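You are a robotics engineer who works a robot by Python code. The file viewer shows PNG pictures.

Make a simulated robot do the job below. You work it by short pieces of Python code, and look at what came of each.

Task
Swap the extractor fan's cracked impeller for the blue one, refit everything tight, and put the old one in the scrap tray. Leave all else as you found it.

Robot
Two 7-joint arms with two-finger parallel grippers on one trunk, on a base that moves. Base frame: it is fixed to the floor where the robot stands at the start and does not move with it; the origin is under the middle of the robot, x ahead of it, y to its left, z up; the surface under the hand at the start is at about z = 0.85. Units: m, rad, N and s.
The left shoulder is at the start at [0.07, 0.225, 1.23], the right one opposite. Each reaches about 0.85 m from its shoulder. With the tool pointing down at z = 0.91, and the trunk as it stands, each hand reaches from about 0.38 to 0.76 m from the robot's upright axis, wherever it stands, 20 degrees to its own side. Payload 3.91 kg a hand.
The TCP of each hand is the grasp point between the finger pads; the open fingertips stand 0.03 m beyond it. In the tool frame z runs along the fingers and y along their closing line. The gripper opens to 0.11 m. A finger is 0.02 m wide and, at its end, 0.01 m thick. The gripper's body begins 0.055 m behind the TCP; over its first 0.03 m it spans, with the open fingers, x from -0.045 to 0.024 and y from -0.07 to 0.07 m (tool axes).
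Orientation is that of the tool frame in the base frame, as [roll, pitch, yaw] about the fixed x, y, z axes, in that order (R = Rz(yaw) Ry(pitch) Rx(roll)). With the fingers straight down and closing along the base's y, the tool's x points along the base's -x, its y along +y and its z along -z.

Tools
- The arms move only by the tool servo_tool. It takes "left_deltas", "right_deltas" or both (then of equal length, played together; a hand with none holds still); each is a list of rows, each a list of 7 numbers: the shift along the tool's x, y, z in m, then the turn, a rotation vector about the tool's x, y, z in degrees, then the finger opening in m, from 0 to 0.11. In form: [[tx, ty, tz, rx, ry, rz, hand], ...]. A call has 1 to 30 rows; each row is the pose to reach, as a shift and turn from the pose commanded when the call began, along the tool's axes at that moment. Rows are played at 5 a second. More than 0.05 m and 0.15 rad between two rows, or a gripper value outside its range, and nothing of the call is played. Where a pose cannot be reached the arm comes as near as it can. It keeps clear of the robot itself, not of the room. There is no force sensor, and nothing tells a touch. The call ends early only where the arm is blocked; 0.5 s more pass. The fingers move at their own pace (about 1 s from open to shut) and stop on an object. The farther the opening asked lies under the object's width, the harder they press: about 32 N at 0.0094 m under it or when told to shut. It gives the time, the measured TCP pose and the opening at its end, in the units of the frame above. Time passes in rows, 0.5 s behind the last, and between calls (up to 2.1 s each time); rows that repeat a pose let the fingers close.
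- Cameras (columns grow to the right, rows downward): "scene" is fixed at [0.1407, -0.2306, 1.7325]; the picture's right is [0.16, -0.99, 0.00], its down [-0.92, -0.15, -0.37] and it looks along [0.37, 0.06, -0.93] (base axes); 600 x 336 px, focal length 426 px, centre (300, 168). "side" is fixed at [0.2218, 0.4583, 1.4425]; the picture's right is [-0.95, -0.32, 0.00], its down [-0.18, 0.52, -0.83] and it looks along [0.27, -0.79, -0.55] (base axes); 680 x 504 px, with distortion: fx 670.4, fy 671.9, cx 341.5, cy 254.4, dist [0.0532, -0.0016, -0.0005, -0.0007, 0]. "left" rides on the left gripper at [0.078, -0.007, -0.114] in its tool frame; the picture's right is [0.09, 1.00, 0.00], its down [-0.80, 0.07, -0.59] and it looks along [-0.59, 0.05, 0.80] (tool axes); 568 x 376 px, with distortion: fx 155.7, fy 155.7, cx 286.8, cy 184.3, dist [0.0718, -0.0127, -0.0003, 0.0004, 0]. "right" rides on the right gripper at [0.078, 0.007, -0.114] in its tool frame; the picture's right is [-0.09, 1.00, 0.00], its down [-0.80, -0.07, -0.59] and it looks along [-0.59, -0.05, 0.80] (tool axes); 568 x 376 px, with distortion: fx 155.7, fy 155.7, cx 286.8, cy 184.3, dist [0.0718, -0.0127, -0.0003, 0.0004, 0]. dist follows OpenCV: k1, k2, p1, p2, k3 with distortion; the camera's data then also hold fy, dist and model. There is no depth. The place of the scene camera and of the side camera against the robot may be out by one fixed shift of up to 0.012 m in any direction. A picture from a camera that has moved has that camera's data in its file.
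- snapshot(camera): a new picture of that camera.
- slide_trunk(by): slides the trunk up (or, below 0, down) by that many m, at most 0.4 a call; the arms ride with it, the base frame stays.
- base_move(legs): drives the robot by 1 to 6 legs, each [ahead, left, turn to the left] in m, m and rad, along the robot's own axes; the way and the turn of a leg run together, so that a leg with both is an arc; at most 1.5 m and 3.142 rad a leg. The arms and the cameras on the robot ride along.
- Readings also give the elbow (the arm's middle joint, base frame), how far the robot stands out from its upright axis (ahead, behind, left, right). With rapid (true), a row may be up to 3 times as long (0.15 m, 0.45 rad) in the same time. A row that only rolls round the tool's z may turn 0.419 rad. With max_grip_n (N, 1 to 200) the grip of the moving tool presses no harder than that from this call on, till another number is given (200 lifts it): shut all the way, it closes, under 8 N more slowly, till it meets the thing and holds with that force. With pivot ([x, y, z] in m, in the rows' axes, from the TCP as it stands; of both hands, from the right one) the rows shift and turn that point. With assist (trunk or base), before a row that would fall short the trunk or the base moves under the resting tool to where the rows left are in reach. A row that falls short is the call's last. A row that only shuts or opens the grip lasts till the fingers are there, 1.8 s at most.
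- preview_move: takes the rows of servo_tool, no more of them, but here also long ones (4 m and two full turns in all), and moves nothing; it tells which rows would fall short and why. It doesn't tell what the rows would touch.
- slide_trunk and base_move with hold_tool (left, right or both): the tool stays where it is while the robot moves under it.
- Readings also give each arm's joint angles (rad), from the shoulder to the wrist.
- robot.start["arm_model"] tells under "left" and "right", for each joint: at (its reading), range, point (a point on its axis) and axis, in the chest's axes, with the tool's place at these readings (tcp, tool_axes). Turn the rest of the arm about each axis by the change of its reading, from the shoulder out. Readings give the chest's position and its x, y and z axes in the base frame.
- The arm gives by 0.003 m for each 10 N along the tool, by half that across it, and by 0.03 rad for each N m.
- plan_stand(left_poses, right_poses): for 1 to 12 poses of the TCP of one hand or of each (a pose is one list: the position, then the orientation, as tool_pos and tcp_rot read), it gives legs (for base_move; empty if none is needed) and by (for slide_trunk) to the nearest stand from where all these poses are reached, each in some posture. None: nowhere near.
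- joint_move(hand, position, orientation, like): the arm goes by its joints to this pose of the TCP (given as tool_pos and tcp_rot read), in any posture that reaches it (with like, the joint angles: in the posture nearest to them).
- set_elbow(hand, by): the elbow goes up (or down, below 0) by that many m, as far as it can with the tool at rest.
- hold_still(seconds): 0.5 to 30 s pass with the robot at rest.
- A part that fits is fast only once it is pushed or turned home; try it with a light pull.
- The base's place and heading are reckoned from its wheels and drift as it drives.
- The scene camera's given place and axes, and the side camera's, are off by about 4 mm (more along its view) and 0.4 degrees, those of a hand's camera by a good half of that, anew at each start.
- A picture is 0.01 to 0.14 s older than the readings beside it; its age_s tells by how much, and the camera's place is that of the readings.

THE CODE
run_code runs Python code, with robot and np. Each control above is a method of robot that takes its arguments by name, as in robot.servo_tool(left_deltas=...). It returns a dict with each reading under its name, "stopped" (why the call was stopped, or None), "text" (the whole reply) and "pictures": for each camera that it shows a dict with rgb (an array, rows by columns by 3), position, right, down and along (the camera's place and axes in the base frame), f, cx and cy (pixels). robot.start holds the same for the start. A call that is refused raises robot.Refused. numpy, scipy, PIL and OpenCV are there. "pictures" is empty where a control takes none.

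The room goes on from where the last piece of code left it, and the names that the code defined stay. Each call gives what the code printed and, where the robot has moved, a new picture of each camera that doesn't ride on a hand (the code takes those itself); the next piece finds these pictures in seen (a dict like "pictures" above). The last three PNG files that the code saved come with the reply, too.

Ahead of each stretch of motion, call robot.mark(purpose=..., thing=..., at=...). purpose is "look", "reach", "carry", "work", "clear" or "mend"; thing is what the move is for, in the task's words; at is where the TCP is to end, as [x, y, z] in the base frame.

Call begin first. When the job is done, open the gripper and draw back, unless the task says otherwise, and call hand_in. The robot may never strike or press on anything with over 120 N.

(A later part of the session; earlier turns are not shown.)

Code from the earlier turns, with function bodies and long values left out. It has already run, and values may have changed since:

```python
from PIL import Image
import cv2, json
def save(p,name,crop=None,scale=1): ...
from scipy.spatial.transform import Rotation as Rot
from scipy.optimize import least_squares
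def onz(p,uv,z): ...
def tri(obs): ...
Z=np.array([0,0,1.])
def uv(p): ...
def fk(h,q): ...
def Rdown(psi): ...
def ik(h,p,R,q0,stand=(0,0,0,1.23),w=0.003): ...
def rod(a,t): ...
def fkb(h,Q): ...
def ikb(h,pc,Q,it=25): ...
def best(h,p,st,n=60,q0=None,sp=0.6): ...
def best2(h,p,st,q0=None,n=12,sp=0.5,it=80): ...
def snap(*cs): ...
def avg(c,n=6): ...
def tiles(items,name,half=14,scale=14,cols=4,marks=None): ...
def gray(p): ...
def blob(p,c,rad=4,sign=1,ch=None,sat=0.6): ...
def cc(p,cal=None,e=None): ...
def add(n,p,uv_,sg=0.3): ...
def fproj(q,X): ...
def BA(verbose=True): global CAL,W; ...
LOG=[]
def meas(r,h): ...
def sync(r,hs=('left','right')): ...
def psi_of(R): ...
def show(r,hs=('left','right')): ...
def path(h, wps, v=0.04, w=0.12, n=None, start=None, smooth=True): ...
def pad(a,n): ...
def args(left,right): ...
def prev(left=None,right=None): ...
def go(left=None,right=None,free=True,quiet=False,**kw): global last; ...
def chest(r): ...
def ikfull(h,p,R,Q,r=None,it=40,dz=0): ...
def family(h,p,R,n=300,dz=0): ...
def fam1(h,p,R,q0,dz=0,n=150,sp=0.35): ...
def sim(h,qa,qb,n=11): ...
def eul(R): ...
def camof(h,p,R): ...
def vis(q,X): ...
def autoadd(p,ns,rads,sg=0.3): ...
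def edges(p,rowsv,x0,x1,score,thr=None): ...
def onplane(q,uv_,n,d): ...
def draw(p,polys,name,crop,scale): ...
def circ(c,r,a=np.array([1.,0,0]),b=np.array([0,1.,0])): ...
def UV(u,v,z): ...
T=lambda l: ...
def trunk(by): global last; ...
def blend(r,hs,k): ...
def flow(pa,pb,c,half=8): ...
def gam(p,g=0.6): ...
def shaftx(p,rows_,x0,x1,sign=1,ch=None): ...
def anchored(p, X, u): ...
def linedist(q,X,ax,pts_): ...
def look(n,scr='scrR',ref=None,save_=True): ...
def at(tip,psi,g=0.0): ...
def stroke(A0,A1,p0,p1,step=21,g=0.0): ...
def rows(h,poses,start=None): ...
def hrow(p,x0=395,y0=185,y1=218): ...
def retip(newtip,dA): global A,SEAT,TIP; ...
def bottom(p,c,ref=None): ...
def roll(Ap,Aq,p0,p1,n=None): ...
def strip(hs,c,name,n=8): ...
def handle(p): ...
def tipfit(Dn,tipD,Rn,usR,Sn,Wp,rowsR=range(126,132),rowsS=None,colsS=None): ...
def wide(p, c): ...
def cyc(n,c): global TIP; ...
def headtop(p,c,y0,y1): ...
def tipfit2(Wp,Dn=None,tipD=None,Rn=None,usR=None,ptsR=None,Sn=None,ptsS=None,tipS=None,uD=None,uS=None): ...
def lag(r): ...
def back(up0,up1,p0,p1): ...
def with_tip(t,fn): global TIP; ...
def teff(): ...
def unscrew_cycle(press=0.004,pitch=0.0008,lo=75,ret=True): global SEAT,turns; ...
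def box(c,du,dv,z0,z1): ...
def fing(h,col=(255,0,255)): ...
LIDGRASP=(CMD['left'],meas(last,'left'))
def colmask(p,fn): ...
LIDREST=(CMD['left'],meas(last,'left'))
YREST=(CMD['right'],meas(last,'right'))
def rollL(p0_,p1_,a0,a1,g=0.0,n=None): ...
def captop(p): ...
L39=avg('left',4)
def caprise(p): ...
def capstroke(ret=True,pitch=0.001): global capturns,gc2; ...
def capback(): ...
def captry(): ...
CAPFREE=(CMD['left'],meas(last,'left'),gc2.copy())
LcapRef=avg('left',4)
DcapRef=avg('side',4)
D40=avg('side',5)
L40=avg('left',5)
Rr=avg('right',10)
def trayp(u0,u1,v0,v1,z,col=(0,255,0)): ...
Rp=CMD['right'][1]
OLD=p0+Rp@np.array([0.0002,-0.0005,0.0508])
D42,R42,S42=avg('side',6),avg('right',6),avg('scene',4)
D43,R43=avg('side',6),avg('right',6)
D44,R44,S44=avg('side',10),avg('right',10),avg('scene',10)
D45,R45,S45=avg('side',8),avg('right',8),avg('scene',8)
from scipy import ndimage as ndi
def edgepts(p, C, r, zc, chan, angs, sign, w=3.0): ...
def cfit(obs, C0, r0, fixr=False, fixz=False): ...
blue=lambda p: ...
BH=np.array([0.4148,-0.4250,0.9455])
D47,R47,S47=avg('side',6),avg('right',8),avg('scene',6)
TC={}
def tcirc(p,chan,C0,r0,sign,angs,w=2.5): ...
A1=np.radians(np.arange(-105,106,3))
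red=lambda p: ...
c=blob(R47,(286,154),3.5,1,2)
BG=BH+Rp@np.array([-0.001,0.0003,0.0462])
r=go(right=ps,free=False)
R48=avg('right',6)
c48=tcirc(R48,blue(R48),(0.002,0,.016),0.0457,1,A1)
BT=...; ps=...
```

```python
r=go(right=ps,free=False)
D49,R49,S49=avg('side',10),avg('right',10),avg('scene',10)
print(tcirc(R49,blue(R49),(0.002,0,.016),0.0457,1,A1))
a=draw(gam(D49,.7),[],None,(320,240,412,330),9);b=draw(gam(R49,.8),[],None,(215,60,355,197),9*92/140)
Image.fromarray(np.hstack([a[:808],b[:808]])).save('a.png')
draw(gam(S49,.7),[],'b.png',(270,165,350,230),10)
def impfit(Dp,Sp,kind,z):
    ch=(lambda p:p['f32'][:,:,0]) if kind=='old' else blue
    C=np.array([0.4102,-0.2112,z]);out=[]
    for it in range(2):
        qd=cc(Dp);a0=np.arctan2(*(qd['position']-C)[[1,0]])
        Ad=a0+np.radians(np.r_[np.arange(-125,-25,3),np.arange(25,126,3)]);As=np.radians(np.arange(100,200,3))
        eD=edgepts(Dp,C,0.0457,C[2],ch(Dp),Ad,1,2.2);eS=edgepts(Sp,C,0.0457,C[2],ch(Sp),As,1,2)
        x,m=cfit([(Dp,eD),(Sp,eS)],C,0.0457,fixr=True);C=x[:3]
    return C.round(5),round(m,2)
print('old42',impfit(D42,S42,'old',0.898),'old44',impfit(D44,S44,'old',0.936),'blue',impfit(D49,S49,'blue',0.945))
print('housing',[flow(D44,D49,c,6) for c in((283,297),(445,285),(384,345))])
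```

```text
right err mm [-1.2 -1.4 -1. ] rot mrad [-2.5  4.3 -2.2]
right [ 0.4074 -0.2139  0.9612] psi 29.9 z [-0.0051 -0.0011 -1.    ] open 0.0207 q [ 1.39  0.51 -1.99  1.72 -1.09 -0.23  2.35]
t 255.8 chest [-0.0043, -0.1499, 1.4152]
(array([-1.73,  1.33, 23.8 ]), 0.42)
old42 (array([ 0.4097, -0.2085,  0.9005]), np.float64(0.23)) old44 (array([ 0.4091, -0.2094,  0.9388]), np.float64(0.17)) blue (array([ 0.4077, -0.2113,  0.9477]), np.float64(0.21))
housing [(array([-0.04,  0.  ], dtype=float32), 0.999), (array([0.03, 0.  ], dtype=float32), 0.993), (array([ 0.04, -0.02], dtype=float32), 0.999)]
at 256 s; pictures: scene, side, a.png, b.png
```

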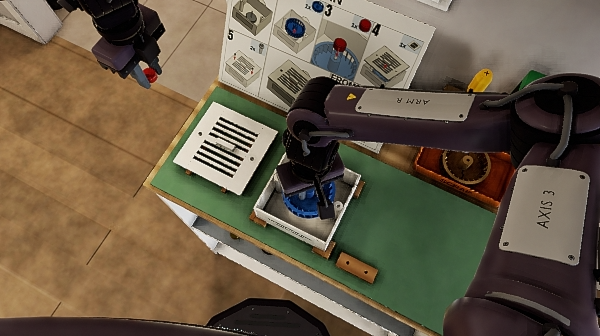

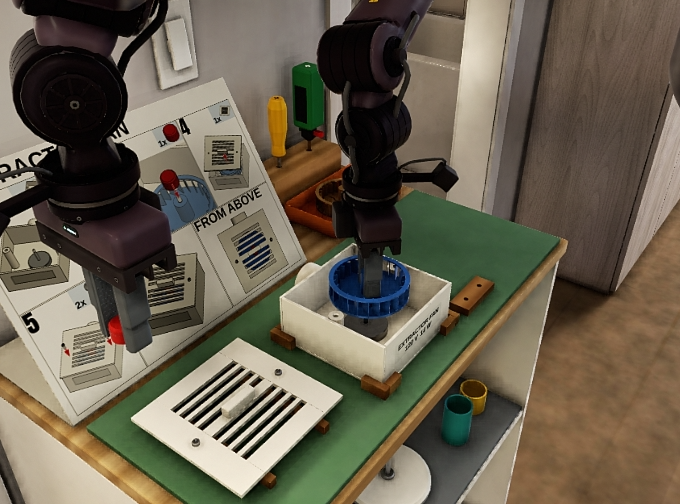

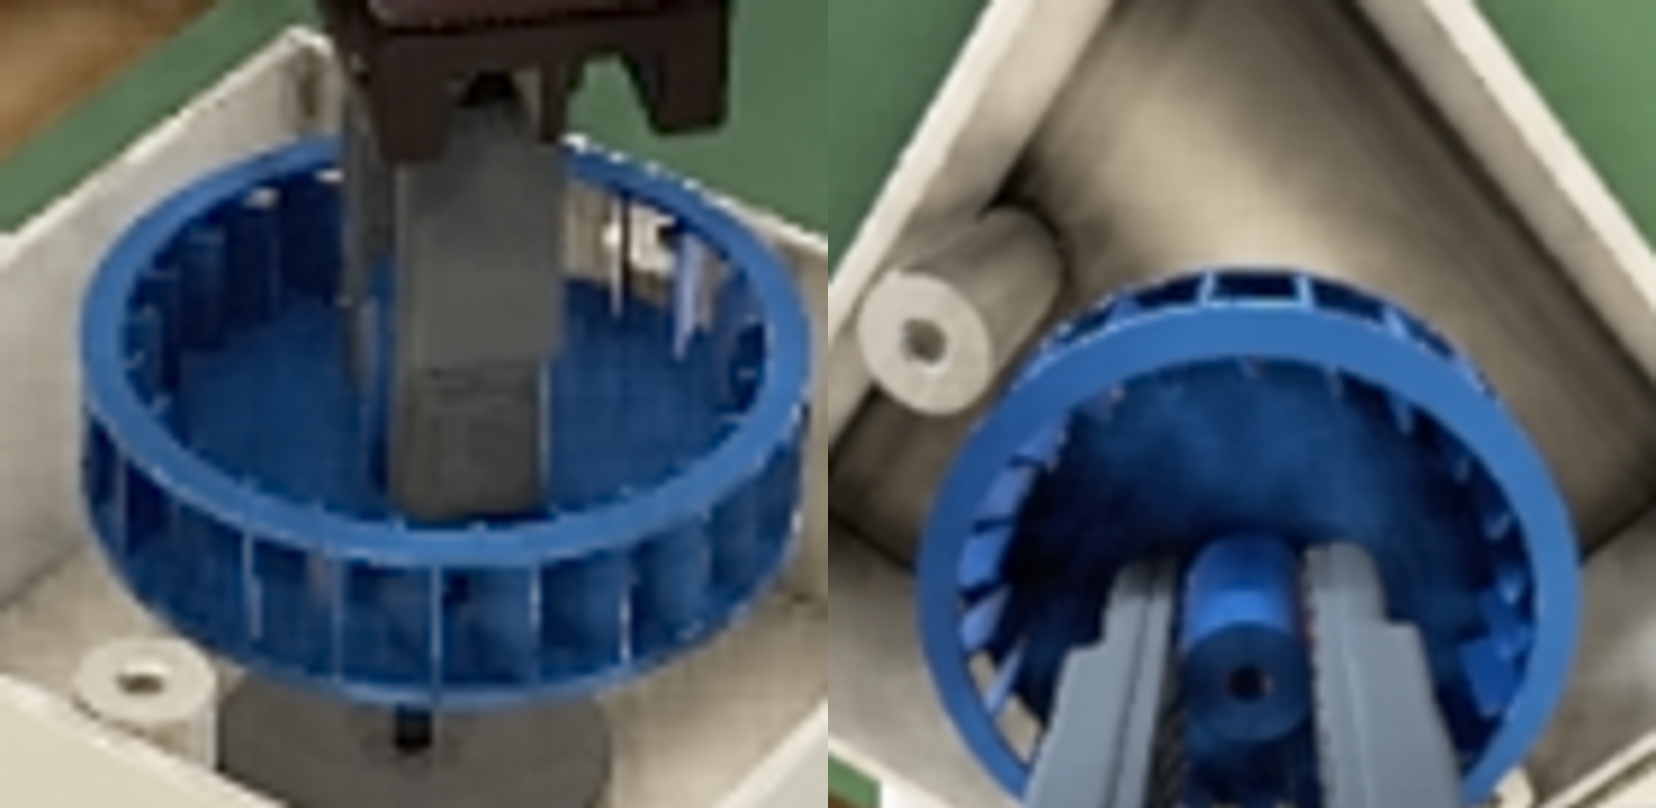

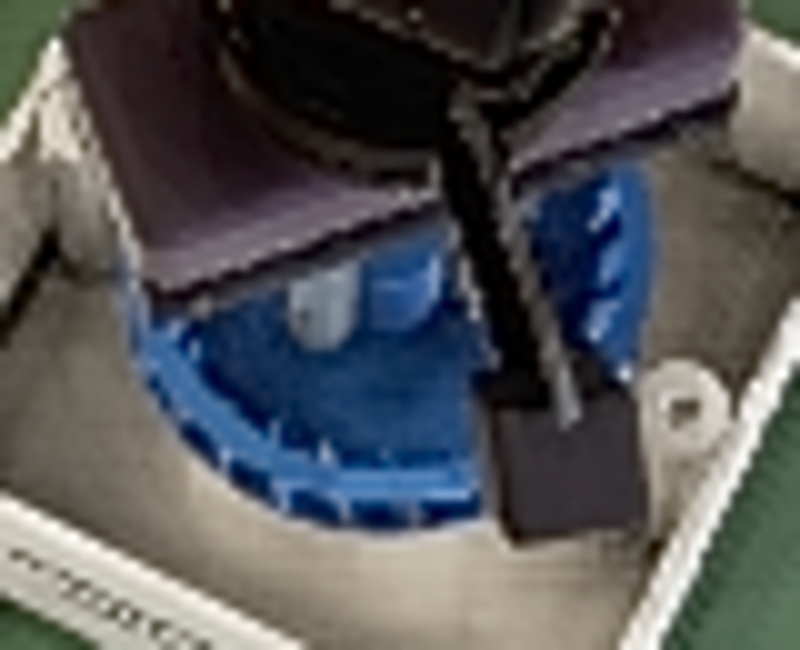

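```python
def chn(p,kind):
    f=p['f32'];return (f[:,:,0]-f[:,:,2]) if kind=='old' else (f[:,:,2]-f[:,:,0])
A2=np.radians(np.r_[np.arange(-110,-62,2),np.arange(62,111,2),np.arange(-24,25,2)])
def inhand(p,kind):
    ch=red(p) if kind=='old' else blue(p)
    return tcirc(p,ch if kind=='old' else ch-0.6*red(p),(0.002,-0.0008,.0155),0.0457,1,np.radians(np.r_[np.arange(-45,46,2),np.arange(-108,-95,2),np.arange(72,108,2)]),1.5), tcirc(p,chn(p,kind),(0.002,-0.0008,.0155),0.0524,-1,A2,1.8)
for n,p,k in(('44',R44,'old'),('45',R45,'old'),('48',R48,'blue'),('49',R49,'blue')):
    print(n,inhand(p,k),blob(p,(286,174.5),2.6,1,0 if k=='old' else 2).round(2))
save(gam(R44,.8),'a.png',None,2.5);save(gam(R49,.8),'b.png',None,2.5)
```

```text
44 ((array([ 2.5 , -1.02, 15.26]), 0.1), (array([ 2.23, -0.85, 17.05]), 0.12)) [285.52 174.02]
45 ((array([ 2.41, -0.91, 15.63]), 0.09), (array([ 2.71,  0.28, 13.2 ]), 0.26)) [286.08 174.61]
48 ((array([ 1.2 , -0.89, 15.16]), 0.13), (array([ 1.52, -0.85, 15.3 ]), 0.2)) [285.63 175.5 ]
49 ((array([ 1.45, -1.04, 14.22]), 0.13), (array([ 1.36, -0.82, 15.8 ]), 0.14)) [285.58 175.44]
at 256 s; pictures: a.png, b.png
```

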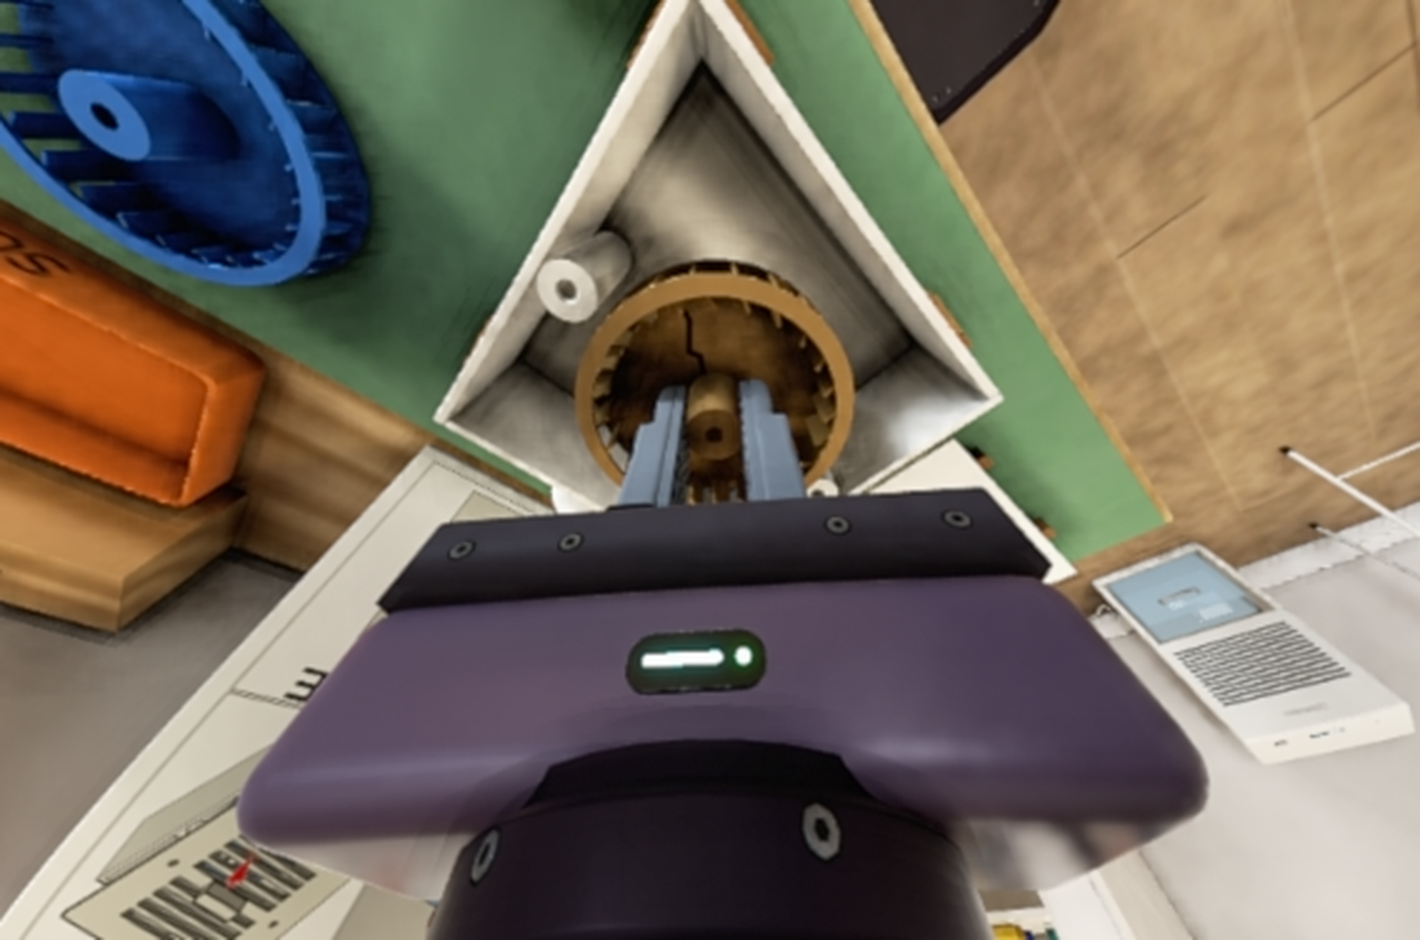

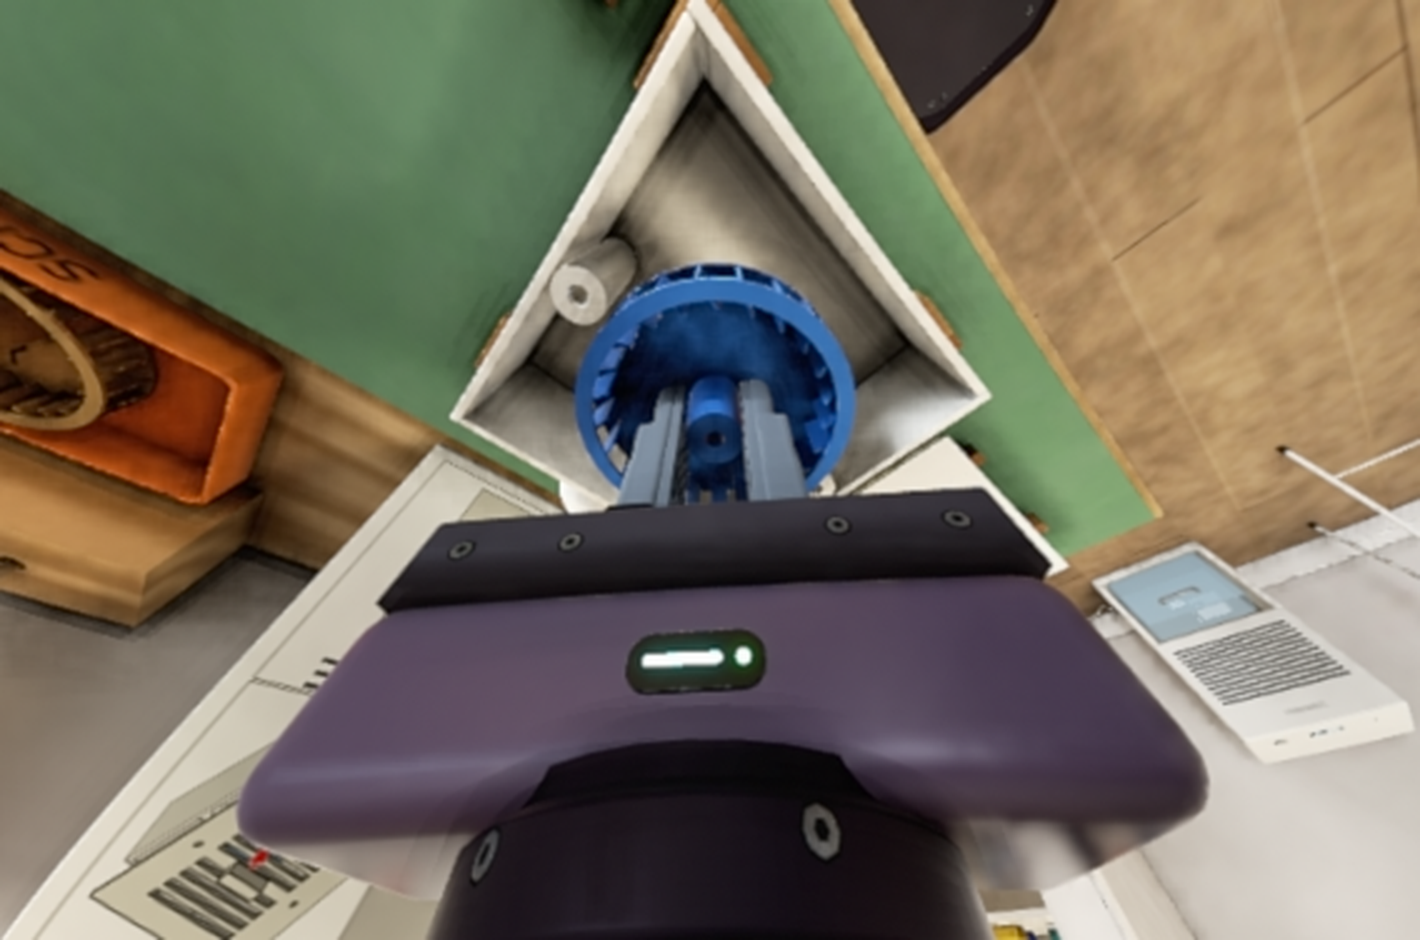

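```python
def pert(q,e):
    q=dict(q);R=np.array([q['right'],q['down'],q['along']]);R=R@Rot.from_rotvec(e[3:]).as_matrix().T
    q['position']=np.array(q['position'])+e[:3];q['right'],q['down'],q['along']=R;return q
def relpose(pa,pb,feats,qa=None,half=7,verbose=True):
    qa=qa or cc(pa);qb=cc(pb);ga=np.sqrt(gray(pa)+4).astype(np.float32);gb=np.sqrt(gray(pb)+4).astype(np.float32);m=4
    for it in range(3):
        Xs=[];Us=[]
        for (x,y,z) in feats:
            x,y=int(x),int(y);g=np.array([[onz(qa,np.array([x+.5+i,y+.5+j]),z) for i in(-8,0,8)] for j in(-8,0,8)]);u=fproj(qb,g)
            src=np.array([[(i,j,1) for i in(-8,0,8)] for j in(-8,0,8)],float).reshape(-1,3);Aff=np.linalg.lstsq(src,u.reshape(-1,2),rcond=None)[0];Aff[2]=u[1,1]
            jj,ii=np.mgrid[-half-m:half+m+1,-half-m:half+m+1];P_=np.stack([ii,jj,0*ii+1],-1)@Aff-.5
            im=ndi.map_coordinates(gb,[P_[...,1],P_[...,0]],order=3,mode='nearest').astype(np.float32);t=ga[y-half:y+half+1,x-half:x+half+1]
            try:c_,Wm=cv2.findTransformECC(t,im,np.array([[1,0,m],[0,1,m]],np.float32),cv2.MOTION_TRANSLATION,(3,60,1e-5),None,1)
            except Exception as e:continue
            if c_>0.85:Xs.append(g[1,1]);Us.append(np.r_[Wm[:,2]-m,1]@Aff)
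        Xs=np.array(Xs);Us=np.array(Us)
        s=least_squares(lambda e:(fproj(pert(qb,e),Xs)-Us).ravel(),np.zeros(6),loss='soft_l1',f_scale=0.15,x_scale=1e-3);qb=pert(qb,s.x)
    if verbose:print(len(Xs),'res',np.hypot(*s.fun.reshape(-1,2).T).round(2))
    return qb
def t2w(q,h,X):
    t=TC[h];Rt_=np.array([t['right'],t['down'],t['along']]);Rw=np.array([q['right'],q['down'],q['along']])
    return np.array(q['position'])+Rw.T@Rt_@(np.array(X)-t['position']),Rw.T@Rt_
q44=cc(R44)
FE=[(227,115,.9265),(178,167,.927),(396,159,.927),(280,9,.927),(281,27,.858),(246,94,.89),(365,138,.858),(466,205,.854),(171,181,.86),(394,184,.866),(98,146,.877),(75,199,.877),(48,248,.917),(376,45,0.1),(514,181,0.0),(526,210,0.0),(470,239,0.05),(452,102,0),(95,275,.99),(120,274,.98),(419,212,.866)]
for FS in(FE[:18],FE[:7]+FE[13:18],FE[:13]):
    q49=relpose(R44,R49,FS)
    a,Ra=t2w(q44,'right',[0.0024,-0.0009,0.043]);b,Rb=t2w(q49,'right',[0.00135,-0.0009,0.0425])
    print(a,b,((b-a)*1000).round(2),(Rot.from_matrix(Rb@Ra.T).as_rotvec()*1000).round(1))
def impfit2(Dp,Sp,kind,z):
    C=np.array([0.4102,-0.2112,z])
    for it in range(2):
        qd=cc(Dp);a0=np.arctan2(*(qd['position']-C)[[1,0]])
        Ad=a0+np.radians(np.r_[np.arange(-150,-80,2),np.arange(80,150,2)]);As=np.radians(np.arange(130,195,3))
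        eD=edgepts(Dp,C,0.0524,C[2],chn(Dp,kind),Ad,-1,2.2);eS=edgepts(Sp,C,0.0524,C[2],chn(Sp,kind),np.radians(np.r_[np.arange(95,130,3),np.arange(275,300,3)]),-1,2)
        x,m=cfit([(Dp,eD),(Sp,eS)],C,0.0524,fixr=True);C=x[:3]
    return C.round(5),round(m,2)
print('old44',impfit2(D44,S44,'old',0.937),'blue',impfit2(D49,S49,'blue',0.946))
print('hand side',[flow(D44,D49,c,5) for c in((366,241),(345,213))],'scene',[flow(S44,S49,c,5) for c in((286,195),(324,213),(298,186))])
```

```text
18 res [0.3  0.12 0.08 0.22 0.32 0.3  0.1  0.24 0.17 0.04 0.91 0.45 0.27 3.22 0.08 0.05 0.34 0.07]
[ 0.4098 -0.2131  0.9107] [ 0.4082 -0.2146  0.9189] [-1.52 -1.55  8.19] [-0.9  6.3 -3.3]
12 res [0.26 0.13 0.24 0.12 0.31 0.31 0.11 2.7  0.05 0.03 0.36 0.46]
[ 0.4098 -0.2131  0.9107] [ 0.4083 -0.2147  0.9189] [-1.44 -1.6   8.14] [-0.8  8.6 -4.3]
13 res [0.34 0.07 0.09 0.15 0.38 0.23 0.13 0.16 0.23 0.06 0.89 0.39 0.07]
[ 0.4098 -0.2131  0.9107] [ 0.4082 -0.2146  0.9189] [-1.53 -1.53  8.12] [-1.   5.4 -2.9]
old44 (array([ 0.4093, -0.2098,  0.9381]), np.float64(0.17)) blue (array([ 0.4077, -0.2117,  0.9468]), np.float64(0.15))
hand side [(array([-0.17, -4.32], dtype=float32), 0.694), None] scene [(array([ 0.51, -0.5 ], dtype=float32), 0.883), None, (array([-0.22,  0.07], dtype=float32), 0.944)]
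at 256 s; pictures: none, as the robot has not moved
```

```python
X,res=tri([(cc(S45),np.array([307.6,193.15])),(cc(D45),np.array([366.67,296.8]))]);print('shaft tip',X,res)
Rb_=Rot.from_rotvec([0.001,-0.004,0.003]).as_matrix()@Rp
BT2=BT+np.array([0.0016,0.0016,0])
robot.mark(purpose='carry',thing='blue impeller',at=BT2.tolist())
ps=[(BT2+dz*Z,Rb_,0.0) for dz in(0.0465,0.0455,0.0435,0.041,0.038,0.035)]
r=go(right=ps,free=False)
D50,R50,S50=avg('side',6),avg('right',6),avg('scene',6)
print(inhand(R50,'blue'),impfit2(D50,S50,'blue',0.935))
print('housing',[flow(D44,D50,c,6) for c in((283,297),(445,285),(384,345))])
a=draw(gam(D50,.7),[],None,(320,240,412,330),9);b=draw(gam(R50,.8),[],None,(215,60,355,197),9*92/140)
Image.fromarray(np.hstack([a[:808],b[:808]])).save('a.png')
```

```text
shaft tip [ 0.4101 -0.2103  0.9159] [ 0.  -0.1  0.1  0. ]
right err mm [-0.9 -1.8 -1. ] rot mrad [-2.9  2.9  1.8]
right [ 0.4093 -0.2127  0.9492] psi 30.3 z [ 0.0003 -0.0005 -1.    ] open 0.0207 q [ 1.37  0.49 -1.99  1.69 -1.07 -0.24  2.33]
t 257.3 chest [-0.0041, -0.1501, 1.4152]
((array([ 1.36, -1.01, 14.66]), 0.1), (array([ 1.37, -0.8 , 15.59]), 0.11)) (array([ 0.4096, -0.2099,  0.9362]), np.float64(0.12))
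housing [(array([-0.03,  0.01], dtype=float32), 0.999), (array([-0.01,  0.02], dtype=float32), 0.993), (array([-0.01,  0.1 ], dtype=float32), 0.997)]
at 257 s; pictures: scene, side, a.png
```

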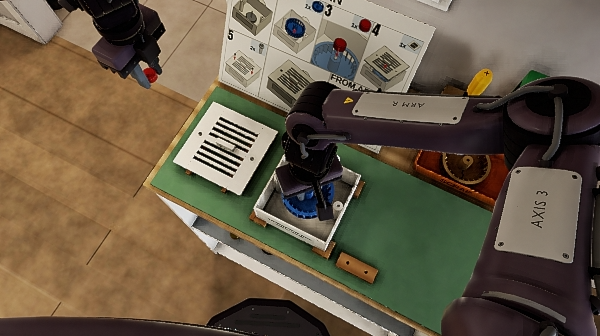

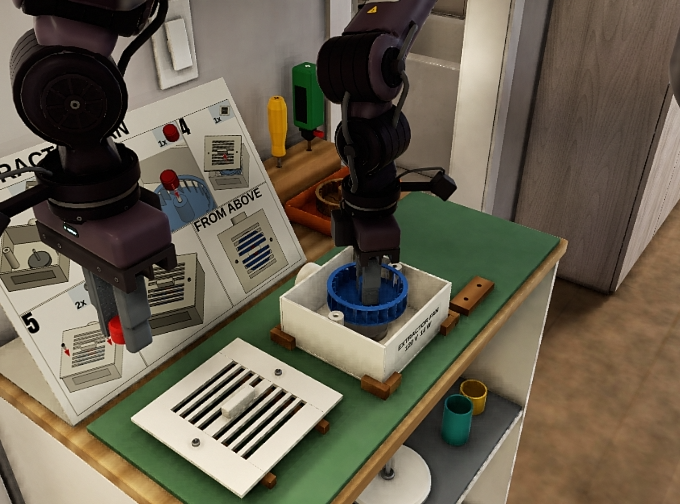

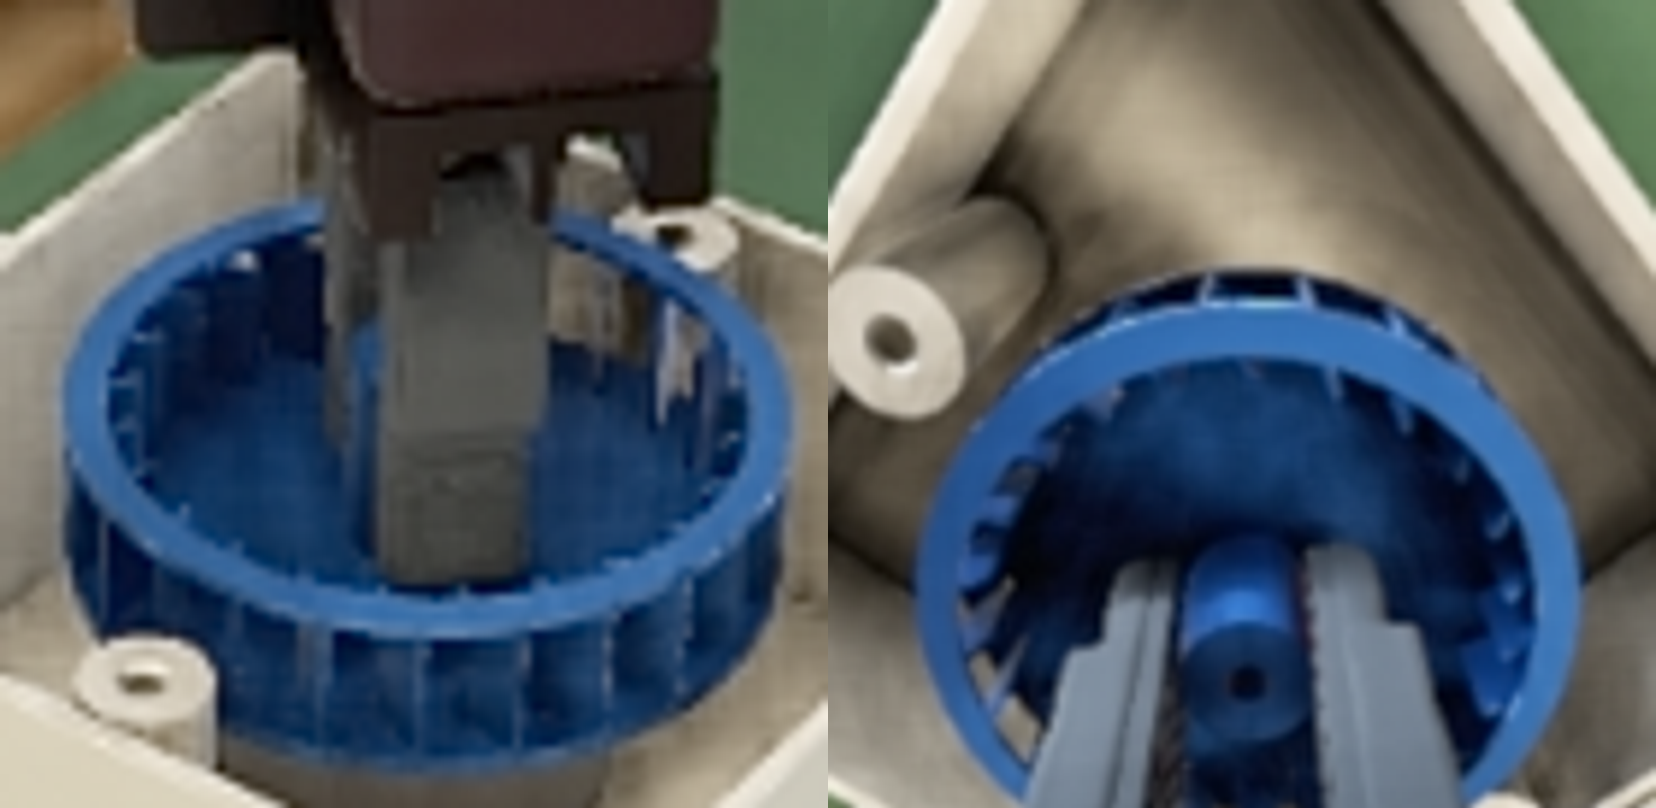

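```python
robot.mark(purpose='work',thing='blue impeller',at=(BT2-0.003*Z).tolist())
ps=[(BT2+dz*Z,Rb_,0.0) for dz in(0.030,0.023,0.016,0.009,0.004,0.001,-0.0015,-0.003)]
r=go(right=ps,free=False)
D51,R51,S51=avg('side',8),avg('right',8),avg('scene',8)
print(inhand(R51,'blue'),impfit2(D51,S51,'blue',0.899),'old',impfit2(D42,S42,'old',0.899))
print('housing',[flow(D42,D51,c,6) for c in((336,316),(283,297),(445,285),(384,345))])
ims=[]
for Dp,Rq in((D51,R51),(D42,R42)):
    a=draw(gam(Dp,.7),[],None,(320,270,412,345),9);b=draw(gam(Rq,.8),[],None,(215,85,355,199),9*92/140);ims.append(np.hstack([a[:670],b[:670]]))
Image.fromarray(np.vstack(ims)).save('a.png')
```

```text
right err mm [-1.1 -1.4  1.6] rot mrad [-3.9  4.6  1.8]
right [ 0.4091 -0.2123  0.9138] psi 30.3 z [-0.0014 -0.0015 -1.    ] open 0.0207 q [ 1.29  0.45 -2.02  1.59 -1.   -0.26  2.27]
t 259.1 chest [-0.0042, -0.1509, 1.416]
((array([ 1.34, -0.96, 14.86]), 0.11), (array([ 0.7 , -0.73, 15.47]), 0.11)) (array([ 0.4099, -0.2096,  0.8992]), np.float64(0.13)) old (array([ 0.41  , -0.2096,  0.8993]), np.float64(0.16))
housing [(array([0.04, 0.03], dtype=float32), 0.989), (array([ 0.22, -0.01], dtype=float32), 0.99), (array([0.15, 0.03], dtype=float32), 0.983), (array([0.13, 0.08], dtype=float32), 0.997)]
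at 259 s; pictures: scene, side, a.png
```

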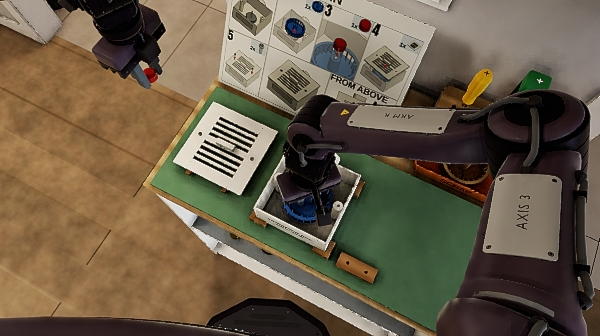

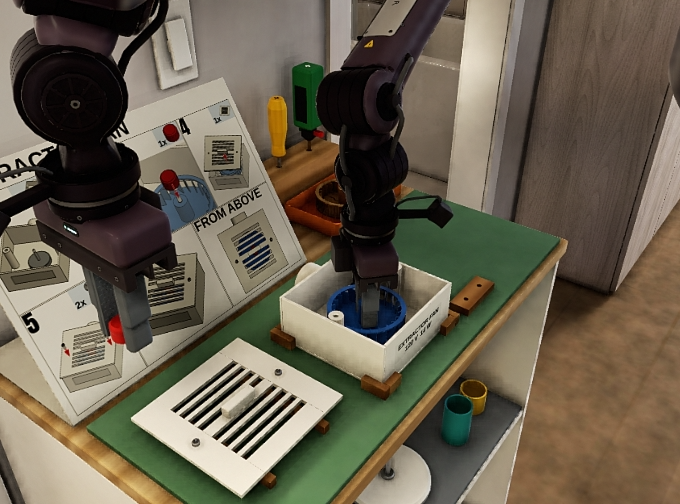

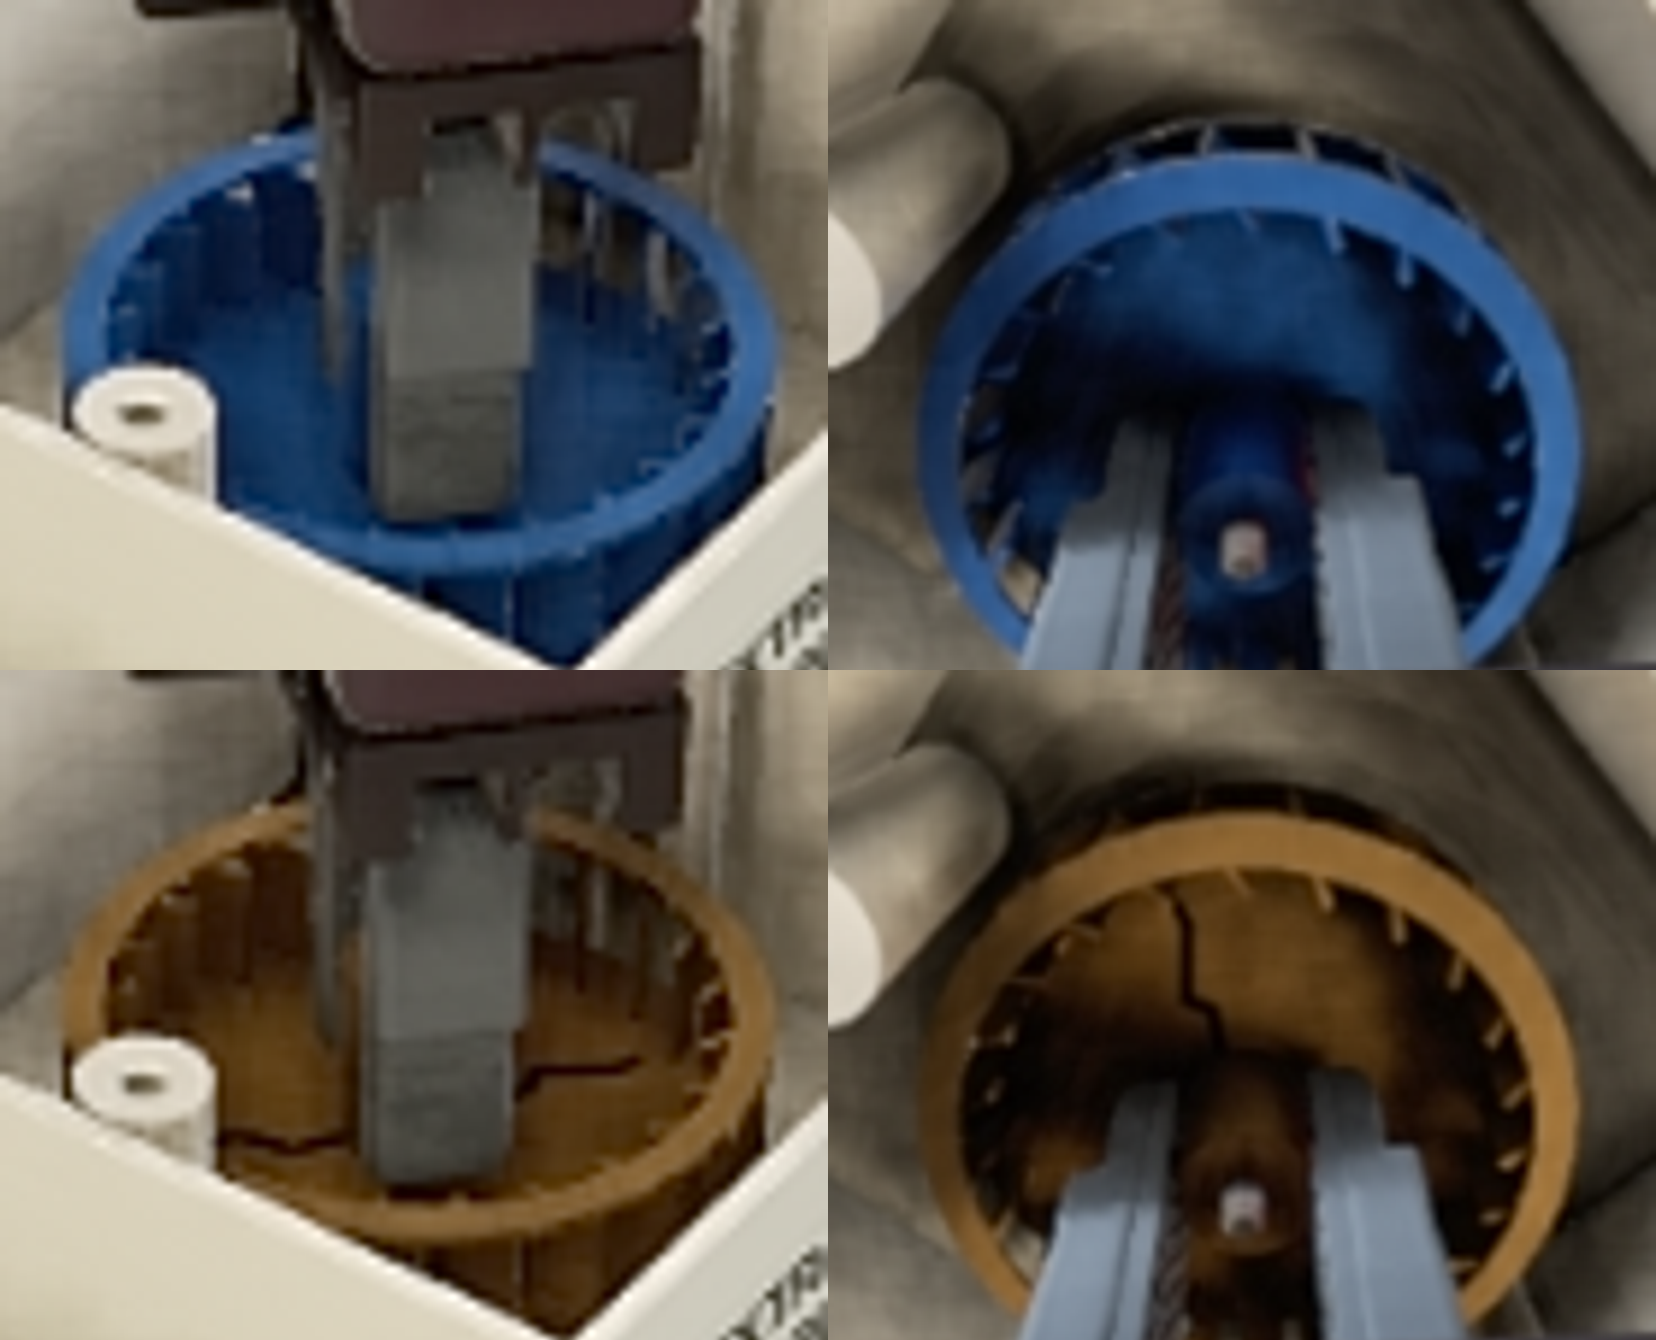

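```python
print(CAPFREE);print('YREST',YREST);print('LIDGRASP',LIDGRASP);print('LIDREST',LIDREST)
for r_ in LOG[-22:]:
    print(r_['time_s'],np.round(r_['left_tool_pos'],4),round(psi_of(meas(r_,'left')[1]),1),r_['left_opening'],np.round(r_['left_joint angles'],2),r_.get('left_elbow'),'|',np.round(r_['right_tool_pos'],3))
Lnow=avg('left',8)
a=draw(gam(LcapRef,.8),[],None,(134,0,434,220),3);b=draw(gam(L40,.8),[],None,(134,0,434,220),3);c=draw(gam(Lnow,.8),[],None,(134,0,434,220),3);d=draw(gam(L39,.8),[],None,(134,0,434,220),3)
Image.fromarray(np.vstack([np.hstack([a,b]),np.hstack([c,d])])).save('a.png')
a=draw(gam(DcapRef,.7),[],None,(320,255,412,345),9);b=draw(gam(D40,.7),[],None,(320,255,412,345),9);Image.fromarray(np.hstack([a,b])).save('b.png')
```

```text
((array([ 0.4098, -0.2124,  0.9436]), array([[-0.9259, -0.3778, -0.    ],
       [-0.3778,  0.9259,  0.    ],
       [ 0.    ,  0.    , -1.    ]])), (array([ 0.4103, -0.2116,  0.9433]), array([[-0.9273, -0.3743, -0.0026],
       [-0.3743,  0.9273, -0.0017],
       [ 0.003 , -0.0006, -1.    ]])), array([ 0.4098, -0.2124,  0.9406]))
YREST ((array([ 0.6584, -0.5169,  1.0175]), array([[-0.9521,  0.3057,  0.    ],
       [ 0.3057,  0.9521,  0.    ],
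       [ 0.    ,  0.    , -1.    ]])), (array([ 0.6631, -0.5164,  1.0159]), array([[-0.9525,  0.3047, -0.003 ],
       [ 0.3047,  0.9525,  0.0003],
       [ 0.003 , -0.0006, -1.    ]])))
LIDGRASP ((array([ 0.4097, -0.2114,  0.963 ]), array([[-0.3057, -0.9521, -0.    ],
       [-0.9521,  0.3057,  0.    ],
       [-0.    ,  0.    , -1.    ]])), (array([ 0.4103, -0.2107,  0.9651]), array([[-0.3081, -0.9514, -0.0003],
       [-0.9514,  0.3081,  0.0011],
       [-0.001 ,  0.0006, -1.    ]])))
LIDREST ((array([ 0.4944, -0.0138,  0.9085]), array([[-0.3057, -0.9521, -0.    ],
       [-0.9521,  0.3057,  0.    ],
       [-0.    ,  0.    , -1.    ]])), (array([ 0.4964, -0.0155,  0.9112]), array([[-0.3081, -0.9513,  0.0034],
       [-0.9514,  0.3081, -0.0011],
       [ 0.    , -0.0036, -1.    ]])))
210.8 [ 0.4091 -0.212   0.9401] 22.2 0.0236 [ 0.74 -0.17 -1.04  0.96 -1.47 -1.03  2.68] [0.2465, 0.0375, 1.202] | [ 0.472 -0.449  1.089]
214.7 [ 0.4093 -0.2117  0.9396] 71.8 0.0337 [ 1.38 -0.24 -2.11  1.14 -1.05  0.02 -2.13] [0.3236, 0.0223, 1.35] | [ 0.472 -0.449  1.089]
215.4 [ 0.4094 -0.2117  0.9397] 72.2 0.0239 [ 1.38 -0.25 -2.11  1.13 -1.05  0.03 -2.13] [0.3203, 0.024, 1.3477] | [ 0.472 -0.449  1.089]
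218.8 [ 0.4095 -0.2118  0.9406] 22.3 0.0239 [ 0.73 -0.17 -1.04  0.96 -1.46 -1.03  2.68] [0.2434, 0.0387, 1.2051] | [ 0.472 -0.449  1.089]
219.2 [ 0.4095 -0.2118  0.9406] 22.2 0.0239 [ 0.79 -0.15 -1.13  0.98 -1.46 -0.93  2.73] [0.2539, 0.0401, 1.2104] | [ 0.472 -0.449  1.089]
223.2 [ 0.4092 -0.2117  0.9401] 71.9 0.0339 [ 1.4  -0.25 -2.12  1.15 -1.04  0.04 -2.11] [0.3205, 0.0214, 1.3516] | [ 0.472 -0.449  1.089]
223.9 [ 0.4093 -0.2119  0.9403] 71.9 0.0238 [ 1.4  -0.24 -2.12  1.16 -1.03  0.04 -2.11] [0.322, 0.0234, 1.3514] | [ 0.472 -0.449  1.089]
227.3 [ 0.4096 -0.2127  0.9402] 22.1 0.0237 [ 0.74 -0.17 -1.04  0.97 -1.48 -1.02  2.69] [0.2417, 0.0346, 1.2012] | [ 0.472 -0.449  1.089]
228.0 [ 0.4103 -0.2116  0.9433] 22.0 0.0237 [ 0.79 -0.15 -1.12  0.98 -1.47 -0.93  2.74] [0.2544, 0.0409, 1.2089] | [ 0.472 -0.449  1.089]
229.3 [ 0.4108 -0.2116  0.9777] 21.9 0.0237 [ 1.06 -0.12 -1.47  1.11 -1.47 -0.52  3.01] [0.2976, 0.0535, 1.2712] | [ 0.472 -0.449  1.089]
234.7 [0.529  0.101  1.1001] -110.0 0.0237 [ 1.86  0.45 -2.22  1.4  -1.09  0.34  0.48] [0.289, 0.228, 1.4782] | [ 0.409 -0.212  0.967]
236.8 [0.5292 0.1007 1.1002] -110.0 0.0237 [ 1.86  0.45 -2.22  1.39 -1.09  0.34  0.48] [0.2847, 0.2264, 1.48] | [ 0.409 -0.212  0.915]
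237.9 [0.5293 0.1008 1.1002] -110.0 0.0237 [ 1.86  0.45 -2.22  1.4  -1.09  0.34  0.48] [0.287, 0.2261, 1.4797] | [ 0.41  -0.212  0.923]
239.3 [0.5293 0.1009 1.1001] -110.0 0.0237 [ 1.86  0.45 -2.22  1.4  -1.09  0.34  0.48] [0.2879, 0.2275, 1.4801] | [ 0.409 -0.211  0.954]
243.3 [0.5297 0.0978 1.0998] -110.0 0.0237 [ 1.85  0.45 -2.22  1.39 -1.09  0.33  0.48] [0.2869, 0.2277, 1.4801] | [ 0.548 -0.54   0.931]
245.5 [0.5299 0.0978 1.0995] -110.0 0.0237 [ 1.85  0.45 -2.22  1.39 -1.09  0.33  0.48] [0.2869, 0.2277, 1.4801] | [ 0.549 -0.542  0.898]
246.0 [0.5299 0.0978 1.0995] -110.0 0.0237 [ 1.85  0.45 -2.22  1.39 -1.09  0.33  0.48] [0.2869, 0.2277, 1.4801] | [ 0.55  -0.542  0.898]
249.4 [0.5297 0.0979 1.0995] -110.0 0.0237 [ 1.86  0.45 -2.22  1.39 -1.1   0.34  0.48] [0.2876, 0.2272, 1.4752] | [ 0.414 -0.425  0.944]
251.5 [0.5298 0.0979 1.0995] -110.0 0.0237 [ 1.86  0.45 -2.22  1.39 -1.1   0.34  0.48] [0.2876, 0.2272, 1.4752] | [ 0.414 -0.424  0.898]
255.8 [0.5303 0.1009 1.0992] -110.0 0.0237 [ 1.85  0.45 -2.22  1.39 -1.09  0.34  0.48] [0.2878, 0.2252, 1.4811] | [ 0.407 -0.214  0.961]
257.3 [0.5305 0.1008 1.0991] -110.0 0.0237 [ 1.85  0.45 -2.22  1.39 -1.09  0.34  0.48] [0.2878, 0.2252, 1.4811] | [ 0.409 -0.213  0.949]
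259.1 [0.5302 0.1004 1.0995] -110.0 0.0237 [ 1.85  0.45 -2.22  1.39 -1.09  0.33  0.48] [0.2878, 0.2252, 1.4811] | [ 0.409 -0.212  0.914]
at 259 s; pictures: a.png, b.png
```

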